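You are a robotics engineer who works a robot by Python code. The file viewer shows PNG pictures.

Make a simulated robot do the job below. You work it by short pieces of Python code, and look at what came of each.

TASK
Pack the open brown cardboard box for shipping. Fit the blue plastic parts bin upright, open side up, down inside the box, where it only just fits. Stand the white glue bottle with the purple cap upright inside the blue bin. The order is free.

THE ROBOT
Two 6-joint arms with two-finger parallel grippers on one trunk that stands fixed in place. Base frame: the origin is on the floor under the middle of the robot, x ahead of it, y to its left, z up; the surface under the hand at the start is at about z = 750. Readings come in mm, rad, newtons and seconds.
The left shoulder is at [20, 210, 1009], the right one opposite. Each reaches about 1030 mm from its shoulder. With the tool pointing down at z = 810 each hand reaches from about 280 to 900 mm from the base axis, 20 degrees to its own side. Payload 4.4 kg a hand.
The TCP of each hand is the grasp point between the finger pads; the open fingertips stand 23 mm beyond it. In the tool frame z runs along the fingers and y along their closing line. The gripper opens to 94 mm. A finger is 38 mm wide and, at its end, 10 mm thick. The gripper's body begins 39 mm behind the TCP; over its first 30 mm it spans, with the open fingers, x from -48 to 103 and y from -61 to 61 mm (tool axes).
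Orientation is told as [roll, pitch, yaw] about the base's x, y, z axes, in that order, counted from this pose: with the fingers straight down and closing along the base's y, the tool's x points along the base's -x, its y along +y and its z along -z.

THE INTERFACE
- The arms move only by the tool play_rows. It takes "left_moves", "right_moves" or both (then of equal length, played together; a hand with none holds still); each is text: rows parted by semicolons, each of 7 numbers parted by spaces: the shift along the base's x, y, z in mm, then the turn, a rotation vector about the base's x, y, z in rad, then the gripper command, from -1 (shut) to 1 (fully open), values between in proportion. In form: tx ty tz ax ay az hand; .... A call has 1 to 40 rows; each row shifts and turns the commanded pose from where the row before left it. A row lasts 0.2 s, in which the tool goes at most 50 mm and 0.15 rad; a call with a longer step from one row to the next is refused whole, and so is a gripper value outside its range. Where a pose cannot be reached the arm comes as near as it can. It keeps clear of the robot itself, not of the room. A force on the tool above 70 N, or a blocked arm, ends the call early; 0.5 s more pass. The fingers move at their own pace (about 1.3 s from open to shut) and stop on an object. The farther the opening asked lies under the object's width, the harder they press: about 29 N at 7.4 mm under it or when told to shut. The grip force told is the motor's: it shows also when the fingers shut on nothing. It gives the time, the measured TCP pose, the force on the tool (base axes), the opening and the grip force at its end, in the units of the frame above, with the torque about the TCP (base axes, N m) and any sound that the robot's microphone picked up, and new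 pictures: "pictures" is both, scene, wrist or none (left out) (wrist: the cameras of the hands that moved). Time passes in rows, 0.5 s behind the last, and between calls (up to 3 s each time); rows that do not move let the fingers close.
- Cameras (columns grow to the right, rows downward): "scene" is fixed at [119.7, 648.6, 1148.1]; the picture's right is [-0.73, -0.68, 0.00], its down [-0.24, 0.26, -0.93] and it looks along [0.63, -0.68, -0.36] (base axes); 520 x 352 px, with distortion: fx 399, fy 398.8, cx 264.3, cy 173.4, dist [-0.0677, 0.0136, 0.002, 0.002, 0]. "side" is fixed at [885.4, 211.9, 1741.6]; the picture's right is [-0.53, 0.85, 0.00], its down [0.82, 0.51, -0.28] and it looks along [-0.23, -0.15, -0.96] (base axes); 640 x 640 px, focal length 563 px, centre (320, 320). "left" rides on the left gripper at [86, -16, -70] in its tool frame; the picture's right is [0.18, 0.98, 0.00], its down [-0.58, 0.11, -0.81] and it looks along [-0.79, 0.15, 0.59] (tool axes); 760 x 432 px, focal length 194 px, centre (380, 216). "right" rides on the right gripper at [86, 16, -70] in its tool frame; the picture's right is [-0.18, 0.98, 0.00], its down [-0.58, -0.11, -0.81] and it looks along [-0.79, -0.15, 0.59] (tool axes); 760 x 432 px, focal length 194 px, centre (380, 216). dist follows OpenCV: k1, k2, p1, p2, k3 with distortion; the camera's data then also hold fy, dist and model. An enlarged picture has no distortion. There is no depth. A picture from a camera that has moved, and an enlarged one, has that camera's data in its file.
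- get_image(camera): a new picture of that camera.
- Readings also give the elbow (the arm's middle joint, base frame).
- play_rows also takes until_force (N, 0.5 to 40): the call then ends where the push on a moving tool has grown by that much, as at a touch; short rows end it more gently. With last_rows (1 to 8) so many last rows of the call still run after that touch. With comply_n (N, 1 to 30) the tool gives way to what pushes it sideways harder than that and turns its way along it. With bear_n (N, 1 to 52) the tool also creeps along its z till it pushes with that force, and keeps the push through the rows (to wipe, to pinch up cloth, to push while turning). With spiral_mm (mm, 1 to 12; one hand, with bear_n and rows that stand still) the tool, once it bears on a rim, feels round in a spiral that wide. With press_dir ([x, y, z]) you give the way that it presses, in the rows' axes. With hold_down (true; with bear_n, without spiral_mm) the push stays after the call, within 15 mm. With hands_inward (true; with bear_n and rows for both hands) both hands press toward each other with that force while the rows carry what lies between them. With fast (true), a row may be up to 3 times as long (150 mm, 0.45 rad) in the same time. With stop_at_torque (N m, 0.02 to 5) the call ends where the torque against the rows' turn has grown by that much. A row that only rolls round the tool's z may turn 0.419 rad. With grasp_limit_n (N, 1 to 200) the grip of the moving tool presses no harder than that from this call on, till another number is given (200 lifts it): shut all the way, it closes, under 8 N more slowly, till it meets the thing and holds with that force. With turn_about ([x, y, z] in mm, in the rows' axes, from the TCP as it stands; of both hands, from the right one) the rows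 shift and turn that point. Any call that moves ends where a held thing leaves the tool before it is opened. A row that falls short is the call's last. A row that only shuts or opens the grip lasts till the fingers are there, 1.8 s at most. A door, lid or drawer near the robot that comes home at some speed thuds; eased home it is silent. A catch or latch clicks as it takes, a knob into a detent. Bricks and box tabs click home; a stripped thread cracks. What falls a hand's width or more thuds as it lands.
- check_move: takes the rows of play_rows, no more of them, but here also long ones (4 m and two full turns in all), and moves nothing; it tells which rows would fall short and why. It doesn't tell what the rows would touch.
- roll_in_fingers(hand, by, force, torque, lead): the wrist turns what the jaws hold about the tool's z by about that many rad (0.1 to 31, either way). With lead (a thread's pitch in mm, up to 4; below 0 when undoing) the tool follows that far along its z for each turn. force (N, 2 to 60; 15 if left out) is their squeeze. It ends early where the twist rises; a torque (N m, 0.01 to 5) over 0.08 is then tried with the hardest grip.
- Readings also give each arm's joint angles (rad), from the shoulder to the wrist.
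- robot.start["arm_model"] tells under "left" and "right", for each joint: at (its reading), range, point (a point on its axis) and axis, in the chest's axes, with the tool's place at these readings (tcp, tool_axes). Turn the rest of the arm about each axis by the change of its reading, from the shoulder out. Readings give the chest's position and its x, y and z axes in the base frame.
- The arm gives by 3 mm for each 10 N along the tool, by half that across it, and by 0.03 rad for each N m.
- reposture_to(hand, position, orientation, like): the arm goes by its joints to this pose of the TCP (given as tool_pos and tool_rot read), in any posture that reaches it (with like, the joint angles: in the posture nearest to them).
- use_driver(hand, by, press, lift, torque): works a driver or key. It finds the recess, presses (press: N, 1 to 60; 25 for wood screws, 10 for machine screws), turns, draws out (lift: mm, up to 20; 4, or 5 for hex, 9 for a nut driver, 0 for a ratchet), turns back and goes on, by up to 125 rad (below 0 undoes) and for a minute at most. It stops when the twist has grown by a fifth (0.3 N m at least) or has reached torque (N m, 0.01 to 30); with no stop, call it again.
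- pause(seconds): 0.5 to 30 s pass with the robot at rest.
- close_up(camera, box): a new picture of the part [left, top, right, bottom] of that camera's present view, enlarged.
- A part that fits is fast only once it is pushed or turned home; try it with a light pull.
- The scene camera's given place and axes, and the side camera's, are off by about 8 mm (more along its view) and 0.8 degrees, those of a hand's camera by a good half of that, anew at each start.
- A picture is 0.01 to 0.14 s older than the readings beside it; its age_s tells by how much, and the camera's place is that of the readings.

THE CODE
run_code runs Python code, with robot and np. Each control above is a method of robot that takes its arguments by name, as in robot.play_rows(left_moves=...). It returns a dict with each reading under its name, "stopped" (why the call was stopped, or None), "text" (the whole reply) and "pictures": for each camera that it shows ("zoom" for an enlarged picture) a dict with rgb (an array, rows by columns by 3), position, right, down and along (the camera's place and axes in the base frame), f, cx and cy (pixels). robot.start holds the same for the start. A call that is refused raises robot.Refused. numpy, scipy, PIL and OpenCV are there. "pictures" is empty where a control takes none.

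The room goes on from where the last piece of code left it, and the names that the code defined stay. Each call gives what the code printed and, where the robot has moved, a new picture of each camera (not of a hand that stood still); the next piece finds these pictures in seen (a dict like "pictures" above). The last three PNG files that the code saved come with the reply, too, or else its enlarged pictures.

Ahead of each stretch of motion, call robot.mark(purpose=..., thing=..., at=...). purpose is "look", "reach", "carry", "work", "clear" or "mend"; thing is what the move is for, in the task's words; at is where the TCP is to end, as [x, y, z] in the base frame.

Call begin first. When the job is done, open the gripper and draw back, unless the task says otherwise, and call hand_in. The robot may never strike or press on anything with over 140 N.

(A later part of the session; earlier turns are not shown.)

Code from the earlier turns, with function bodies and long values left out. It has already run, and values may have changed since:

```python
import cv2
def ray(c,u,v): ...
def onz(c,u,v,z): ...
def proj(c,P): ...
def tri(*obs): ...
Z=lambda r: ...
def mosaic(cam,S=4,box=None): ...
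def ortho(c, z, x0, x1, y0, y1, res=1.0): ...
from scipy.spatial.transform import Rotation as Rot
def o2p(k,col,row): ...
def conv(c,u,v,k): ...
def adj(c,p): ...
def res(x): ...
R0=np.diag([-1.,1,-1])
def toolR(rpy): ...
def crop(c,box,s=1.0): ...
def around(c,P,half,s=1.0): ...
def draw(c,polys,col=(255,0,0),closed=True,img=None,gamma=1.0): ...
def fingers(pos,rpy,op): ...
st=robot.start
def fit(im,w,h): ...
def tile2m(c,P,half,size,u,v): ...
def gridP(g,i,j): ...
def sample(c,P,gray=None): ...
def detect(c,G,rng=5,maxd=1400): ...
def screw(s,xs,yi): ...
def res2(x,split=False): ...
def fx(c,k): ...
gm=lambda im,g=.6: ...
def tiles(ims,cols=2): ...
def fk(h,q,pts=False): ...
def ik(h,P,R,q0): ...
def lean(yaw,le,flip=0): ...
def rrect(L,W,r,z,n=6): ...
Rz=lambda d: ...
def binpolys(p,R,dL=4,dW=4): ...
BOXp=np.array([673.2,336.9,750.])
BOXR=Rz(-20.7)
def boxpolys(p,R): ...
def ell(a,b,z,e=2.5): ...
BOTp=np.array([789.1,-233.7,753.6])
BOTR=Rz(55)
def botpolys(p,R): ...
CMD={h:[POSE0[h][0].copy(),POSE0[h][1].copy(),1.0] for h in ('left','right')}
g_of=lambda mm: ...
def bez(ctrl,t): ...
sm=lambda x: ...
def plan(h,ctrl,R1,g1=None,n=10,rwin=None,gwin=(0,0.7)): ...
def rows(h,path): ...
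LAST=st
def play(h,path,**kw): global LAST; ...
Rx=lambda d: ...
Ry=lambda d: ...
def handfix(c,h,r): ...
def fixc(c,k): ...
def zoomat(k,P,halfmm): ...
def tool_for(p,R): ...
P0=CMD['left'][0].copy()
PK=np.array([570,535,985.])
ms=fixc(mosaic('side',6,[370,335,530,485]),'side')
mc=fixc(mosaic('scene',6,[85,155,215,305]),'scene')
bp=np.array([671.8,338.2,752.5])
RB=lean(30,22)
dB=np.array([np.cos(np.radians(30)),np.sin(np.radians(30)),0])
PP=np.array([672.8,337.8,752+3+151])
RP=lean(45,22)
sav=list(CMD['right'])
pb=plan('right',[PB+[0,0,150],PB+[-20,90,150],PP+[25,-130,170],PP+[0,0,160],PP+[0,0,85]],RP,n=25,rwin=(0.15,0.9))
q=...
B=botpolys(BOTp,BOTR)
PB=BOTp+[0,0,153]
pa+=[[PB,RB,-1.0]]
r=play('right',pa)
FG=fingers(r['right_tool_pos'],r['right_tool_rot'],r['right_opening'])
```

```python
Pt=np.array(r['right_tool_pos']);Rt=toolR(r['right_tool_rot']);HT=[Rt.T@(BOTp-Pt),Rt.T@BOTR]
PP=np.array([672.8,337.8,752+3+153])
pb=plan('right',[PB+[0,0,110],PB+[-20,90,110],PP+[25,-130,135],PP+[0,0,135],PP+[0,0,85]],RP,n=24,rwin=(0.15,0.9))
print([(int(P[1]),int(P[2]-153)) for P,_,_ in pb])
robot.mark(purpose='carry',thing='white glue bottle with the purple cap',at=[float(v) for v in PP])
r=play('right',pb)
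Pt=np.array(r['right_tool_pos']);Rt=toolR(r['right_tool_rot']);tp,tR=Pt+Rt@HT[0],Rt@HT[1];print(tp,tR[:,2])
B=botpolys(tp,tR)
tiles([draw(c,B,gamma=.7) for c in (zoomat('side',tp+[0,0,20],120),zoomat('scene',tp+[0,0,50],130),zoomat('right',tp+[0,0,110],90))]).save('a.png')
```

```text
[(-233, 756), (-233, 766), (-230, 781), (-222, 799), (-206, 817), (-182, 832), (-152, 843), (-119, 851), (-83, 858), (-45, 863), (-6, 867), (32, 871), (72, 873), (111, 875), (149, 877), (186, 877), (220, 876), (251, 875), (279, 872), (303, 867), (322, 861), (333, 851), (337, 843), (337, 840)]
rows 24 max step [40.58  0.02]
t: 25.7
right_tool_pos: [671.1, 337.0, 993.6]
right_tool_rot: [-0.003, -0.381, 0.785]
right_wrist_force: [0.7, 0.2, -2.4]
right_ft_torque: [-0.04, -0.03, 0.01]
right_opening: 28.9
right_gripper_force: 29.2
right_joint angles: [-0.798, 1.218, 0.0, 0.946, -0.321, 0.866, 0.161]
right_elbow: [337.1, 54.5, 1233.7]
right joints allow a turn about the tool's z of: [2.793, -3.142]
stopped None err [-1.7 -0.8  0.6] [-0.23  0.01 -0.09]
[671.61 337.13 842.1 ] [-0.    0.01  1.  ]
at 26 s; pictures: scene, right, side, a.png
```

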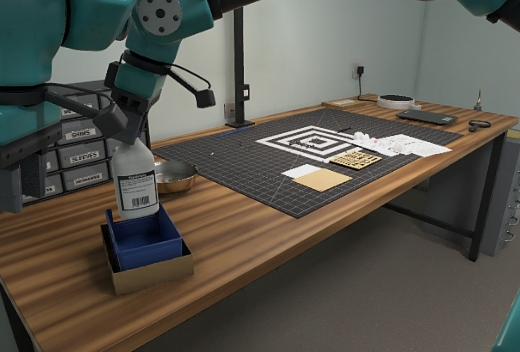

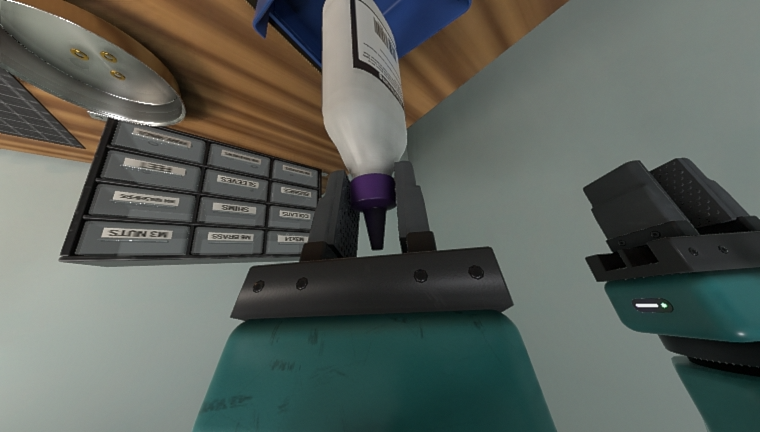

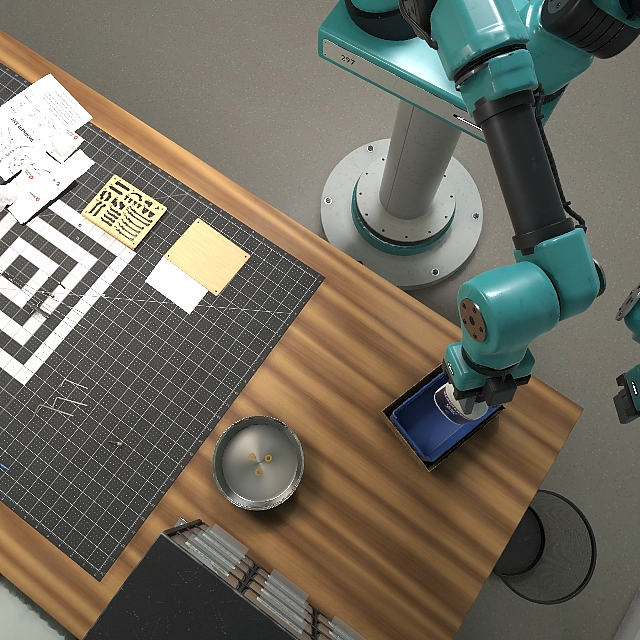

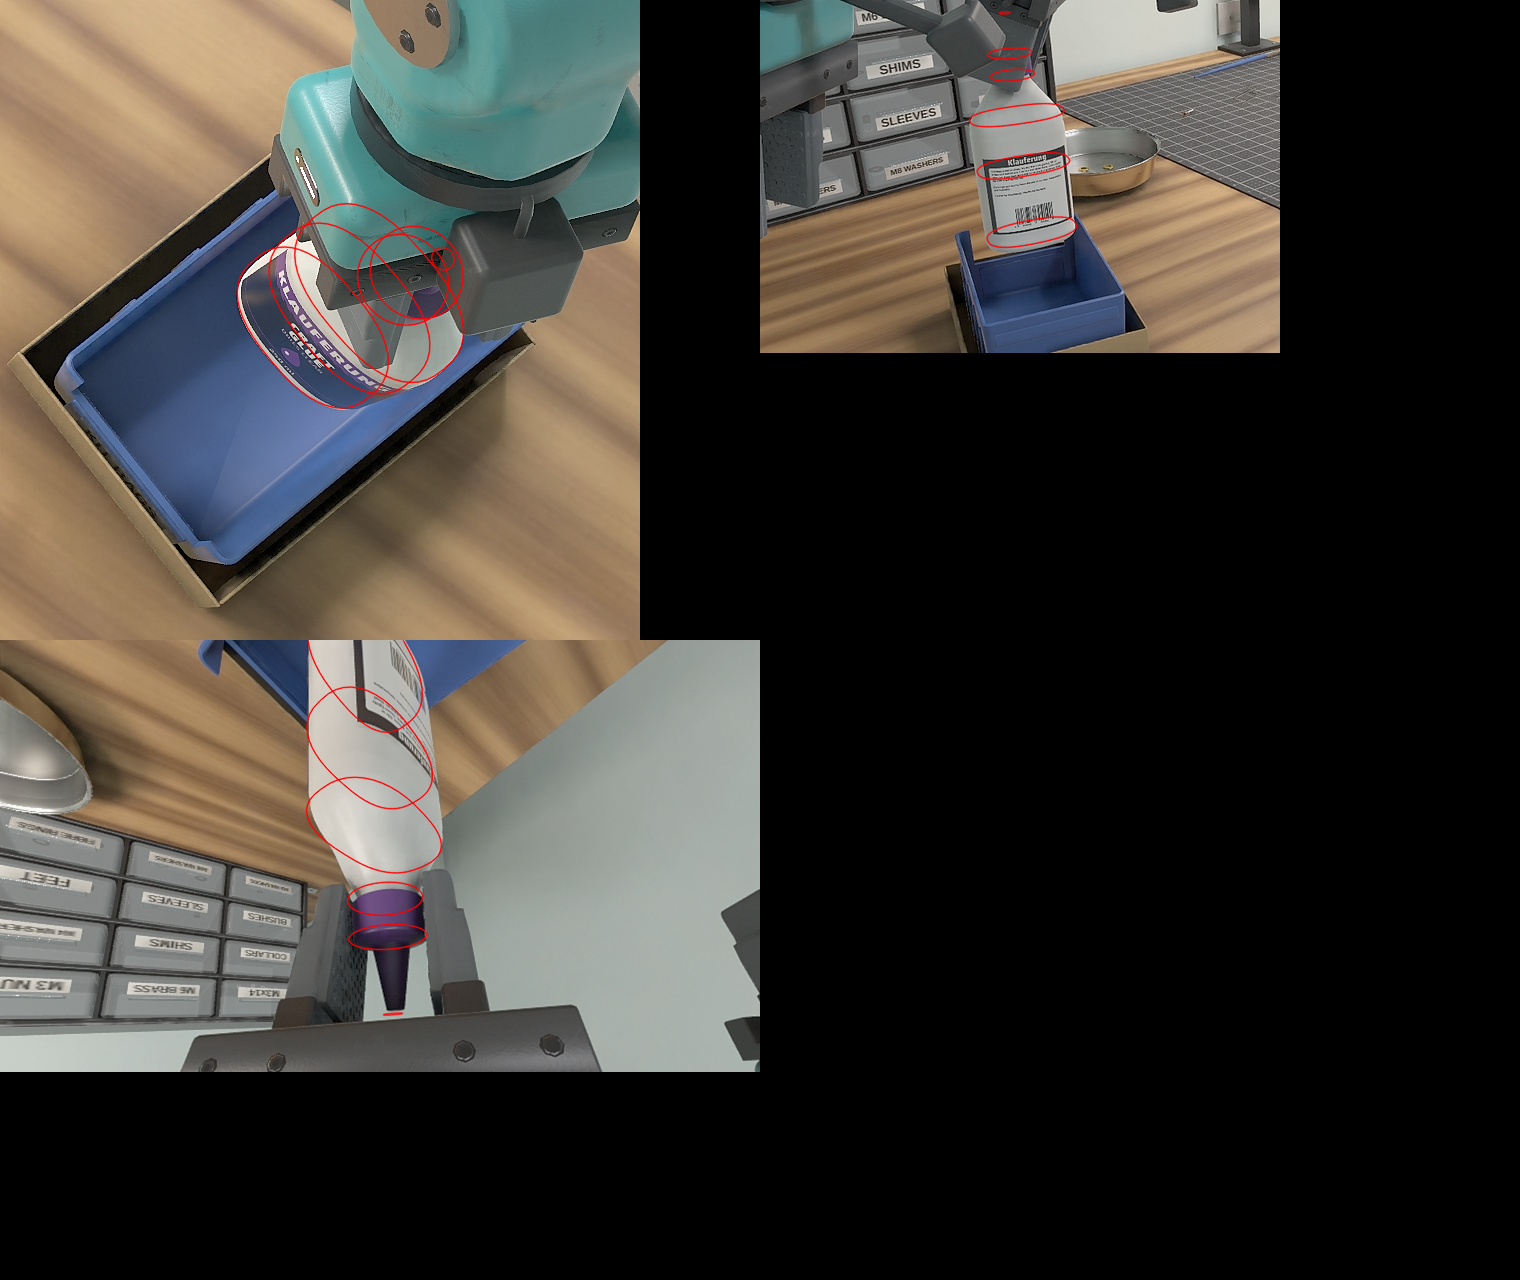

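```python
P0=CMD['right'][0].copy();Rn=Rx(0.25)@RP
pa=plan('right',[P0+[1,0.3,-72]],Rn,n=5)
r=play('right',pa)
assert r['stopped'] is None
P0=CMD['right'][0].copy();pa=[];z=0
for dz in [4,4,3,1.5,1,1,1,1,1,1,1,1]:
    z+=dz;pa.append([P0-[0,0,z],Rn,-1.0])
r=play('right',pa,until_force=3.5)
Pt=np.array(r['right_tool_pos']);Rt=toolR(r['right_tool_rot']);tp,tR=Pt+Rt@HT[0],Rt@HT[1];print(tp,tR[:,2])
B=botpolys(tp,tR)
tiles([draw(c,B,gamma=.7) for c in (zoomat('side',tp+[0,0,50],120),zoomat('scene',tp+[0,0,70],130),zoomat('right',tp+[0,0,110],90))]).save('a.png')
```

```text
rows 5 max step [21.31  0.  ]
t: 27.1
right_tool_pos: [673.5, 338.6, 920.9]
right_tool_rot: [0.006, -0.391, 0.783]
right_wrist_force: [0.0, -0.8, -2.0]
right_ft_torque: [-0.02, -0.04, 0.01]
right_opening: 28.9
right_gripper_force: 29.2
right_joint angles: [-0.77, 1.274, 0.0, 1.026, -0.354, 0.719, 0.192]
right_elbow: [348.4, 56.8, 1212.4]
right joints allow a turn about the tool's z of: [2.793, -3.142]
stopped None err [-0.3  0.5 -0.1] [ 0.26 -0.06 -0.01]
rows 12 max step [4. 0.]
t: 29.0
right_tool_pos: [671.4, 337.3, 908.4]
right_tool_rot: [0.006, -0.389, 0.783]
right_wrist_force: [0.2, 0.6, -1.7]
right_ft_torque: [-0.04, 0.02, -0.03]
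right_opening: 28.9
right_gripper_force: 28.8
right_joint angles: [-0.766, 1.286, 0.0, 1.03, -0.361, 0.703, 0.197]
right_elbow: [353.3, 56.1, 1204.8]
right joints allow a turn about the tool's z of: [2.793, -3.142]
stopped in row 7 (right hand): the force on the tool changed by as much as was asked; the commanded pose now lies on the row's line, as far along as the tool got
stopped stopped in row 7 (right hand): the force on the tool changed by as much as was asked; the commanded pose now lies on the row's line, as far along as the tool got err [-2.4 -0.8  7.9] [ 0.18  0.02 -0.01]
[671.87 339.18 756.91] [-0.   -0.01  1.  ]
at 29 s; pictures: scene, right, side, a.png
```

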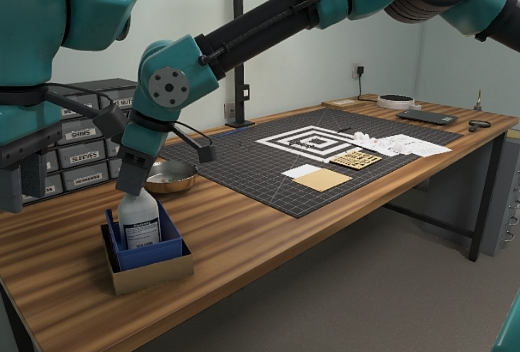

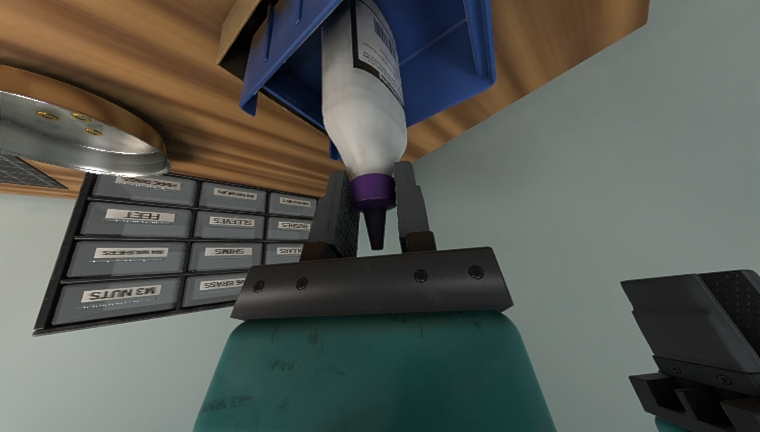

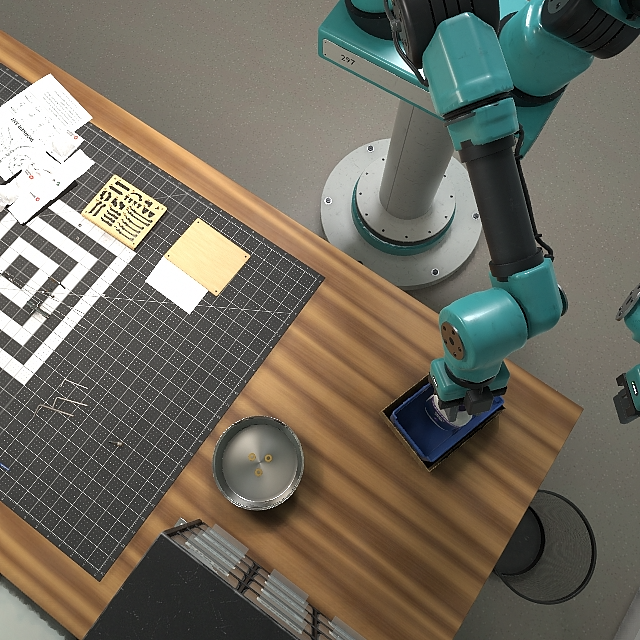

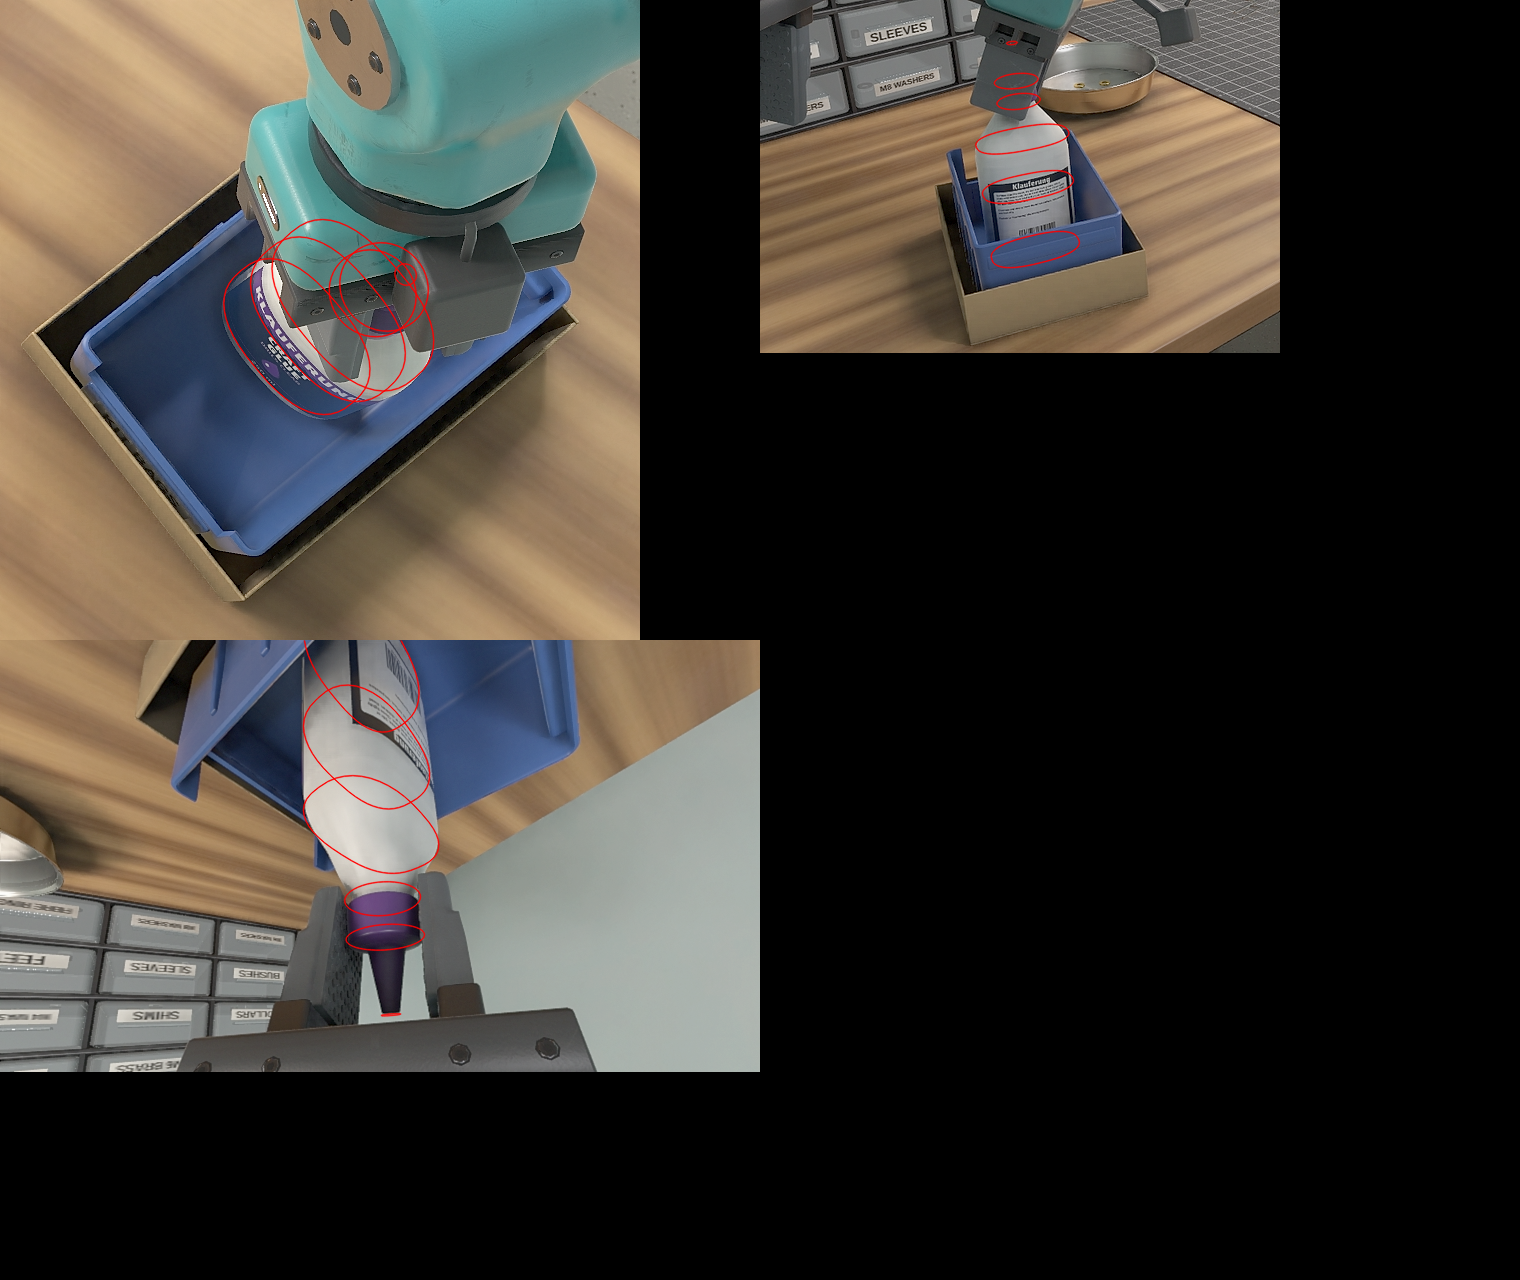

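```python
CMD['right'][0][2]=908.4
P0=CMD['right'][0].copy();P1=P0-[0,0,1.0];PE=np.array([590,170,1010.])
robot.mark(purpose='clear',thing='white glue bottle with the purple cap',at=[float(v) for v in PE])
sav=list(CMD['right']);CMD['right']=[P1,Rn,g_of(58)]
pa=[[P1,Rn,-1.0],[P1,Rn,g_of(58)]]+plan('right',[P1+[-15,-15,75],P1+[-50,-60,105],PE],lean(38,18),1.0,n=10,rwin=(0.35,1))
CMD['right']=sav
r=play('right',pa)
ms=fixc(mosaic('side',6,[370,335,530,485]),'side');mc=fixc(mosaic('scene',6,[85,155,215,305]),'scene')
B=botpolys(np.array([672.3,338.8,756]),Rz(70))
tiles([draw(c,boxpolys(BOXp,BOXR)[:1]+binpolys(np.array([672.6,337.9,752]),BOXR)[:1],(0,255,0),img=draw(c,B,gamma=.7)) for c in (ms,mc)]).save('a.png')
now=robot.get_image(camera='side')['pictures']['side']['rgb']
tiles([st['pictures']['side']['rgb'],now,cv2.absdiff(now,st['pictures']['side']['rgb'])],3).save('b.png')
```

```text
rows 12 max step [34.81  0.03]
t: 32.2
right_tool_pos: [591.0, 166.6, 1010.3]
right_tool_rot: [0.003, -0.316, 0.664]
right_wrist_force: [-0.8, 1.1, -0.3]
right_ft_torque: [0.0, 0.0, 0.03]
right_opening: 93.8
right_gripper_force: 0.1
right_joint angles: [-0.723, 0.805, 0.0, 1.695, -0.49, 0.609, 0.415]
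right_elbow: [297.4, -82.5, 1368.6]
right joints allow a turn about the tool's z of: [2.618, -3.316]
stopped None err [ 1.  -3.4  0.3] [0.19 0.02 0.1 ]
at 32 s; pictures: scene, right, side, a.png, b.png
```

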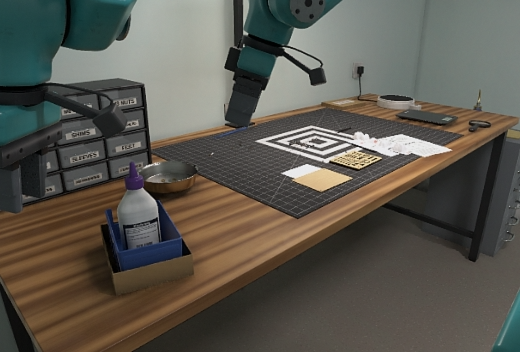

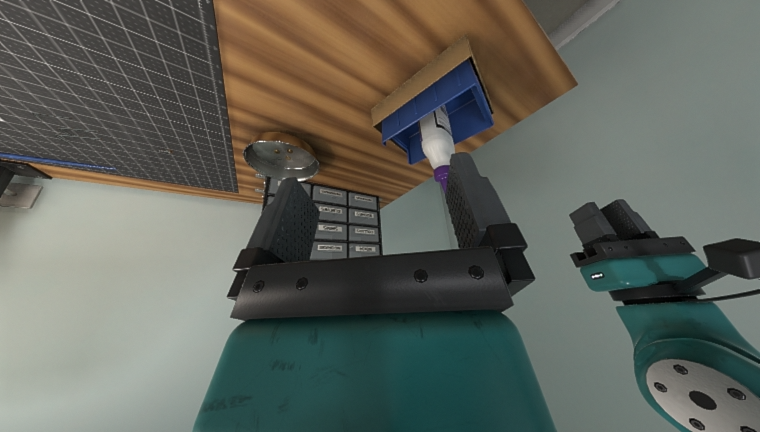

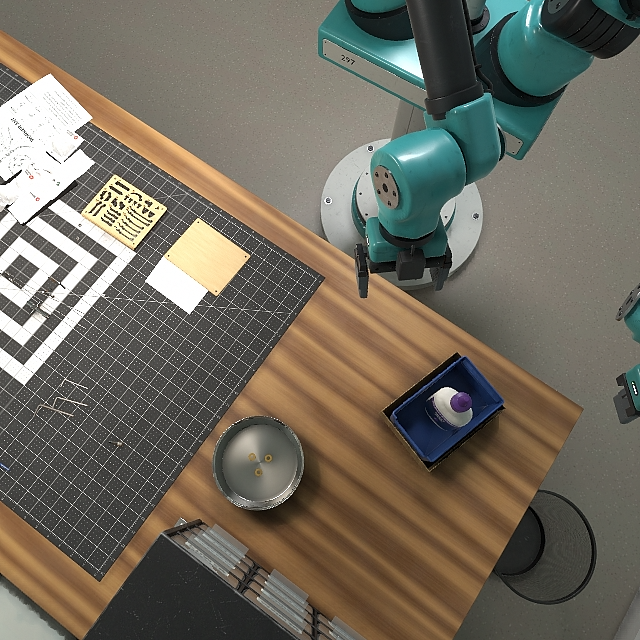

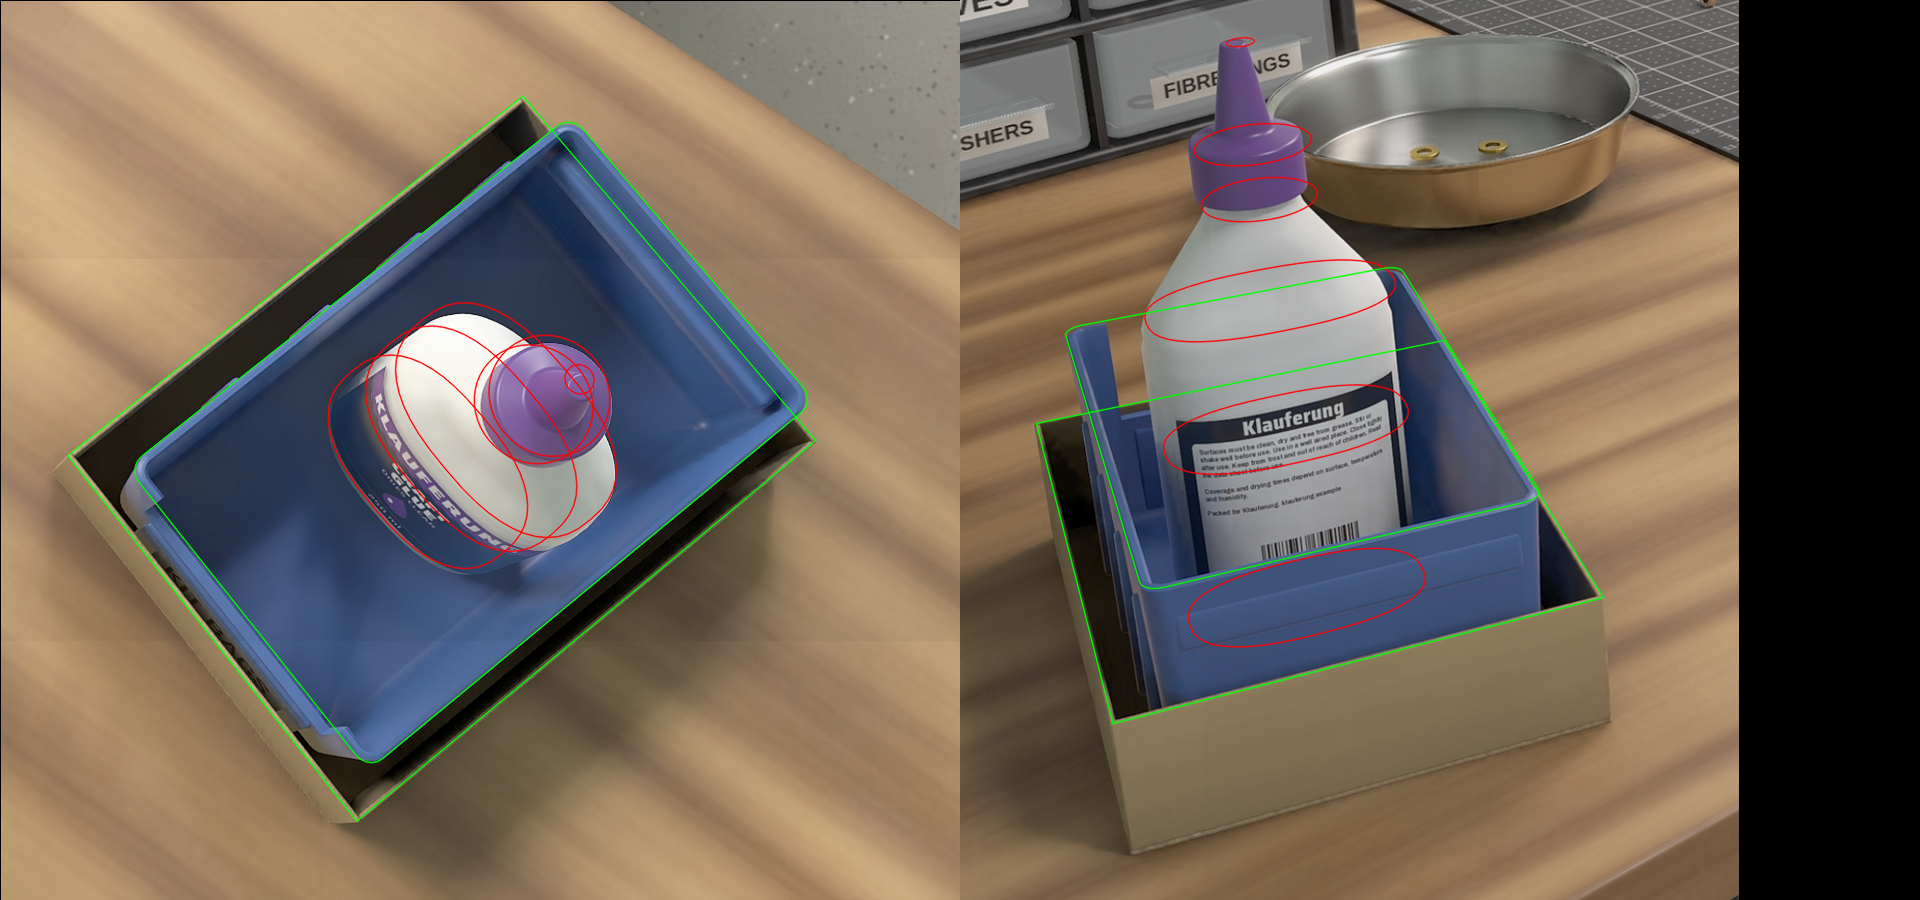

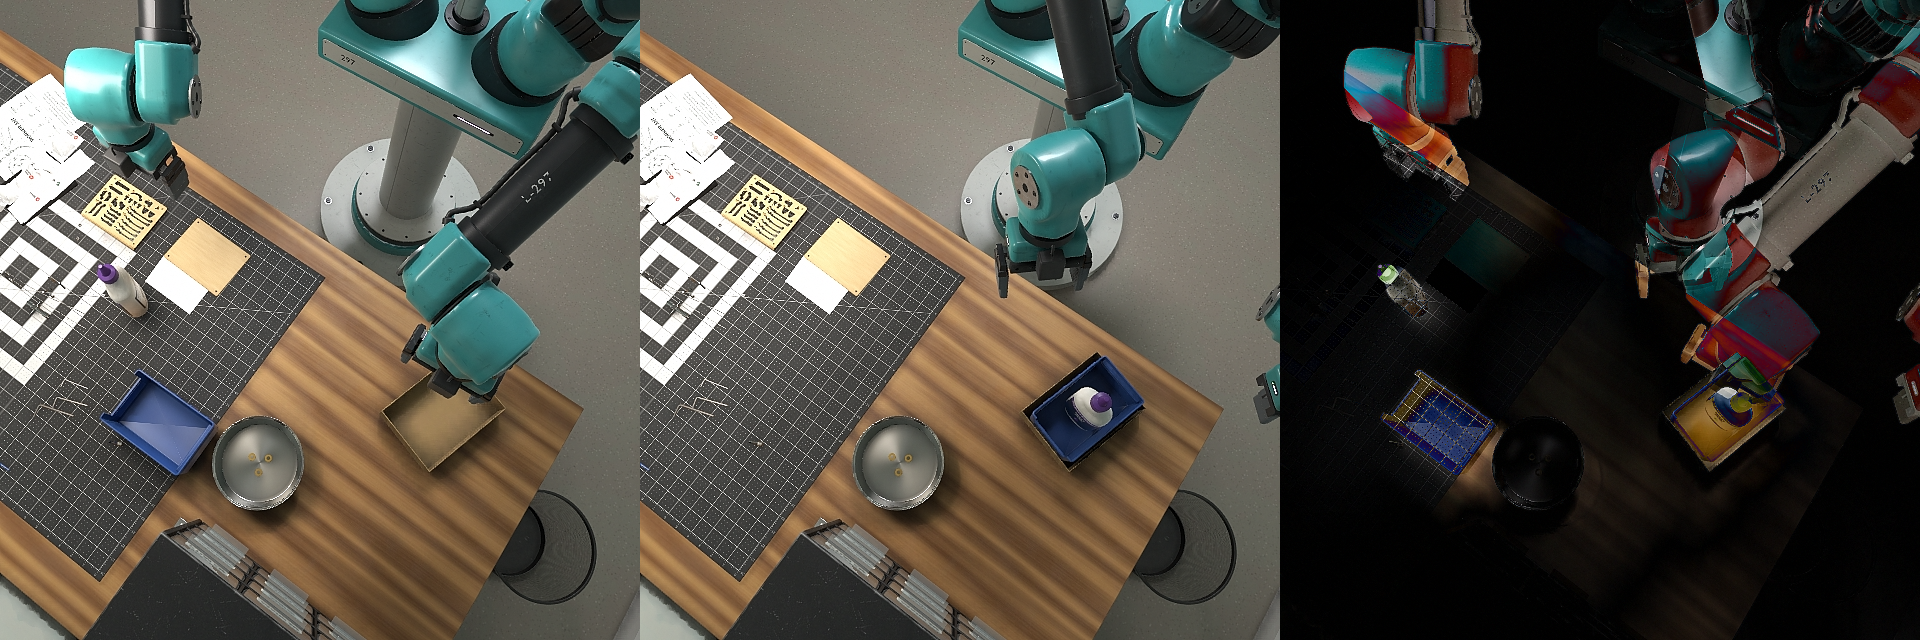

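Request:
hand_in()

```text
Handed in.
```

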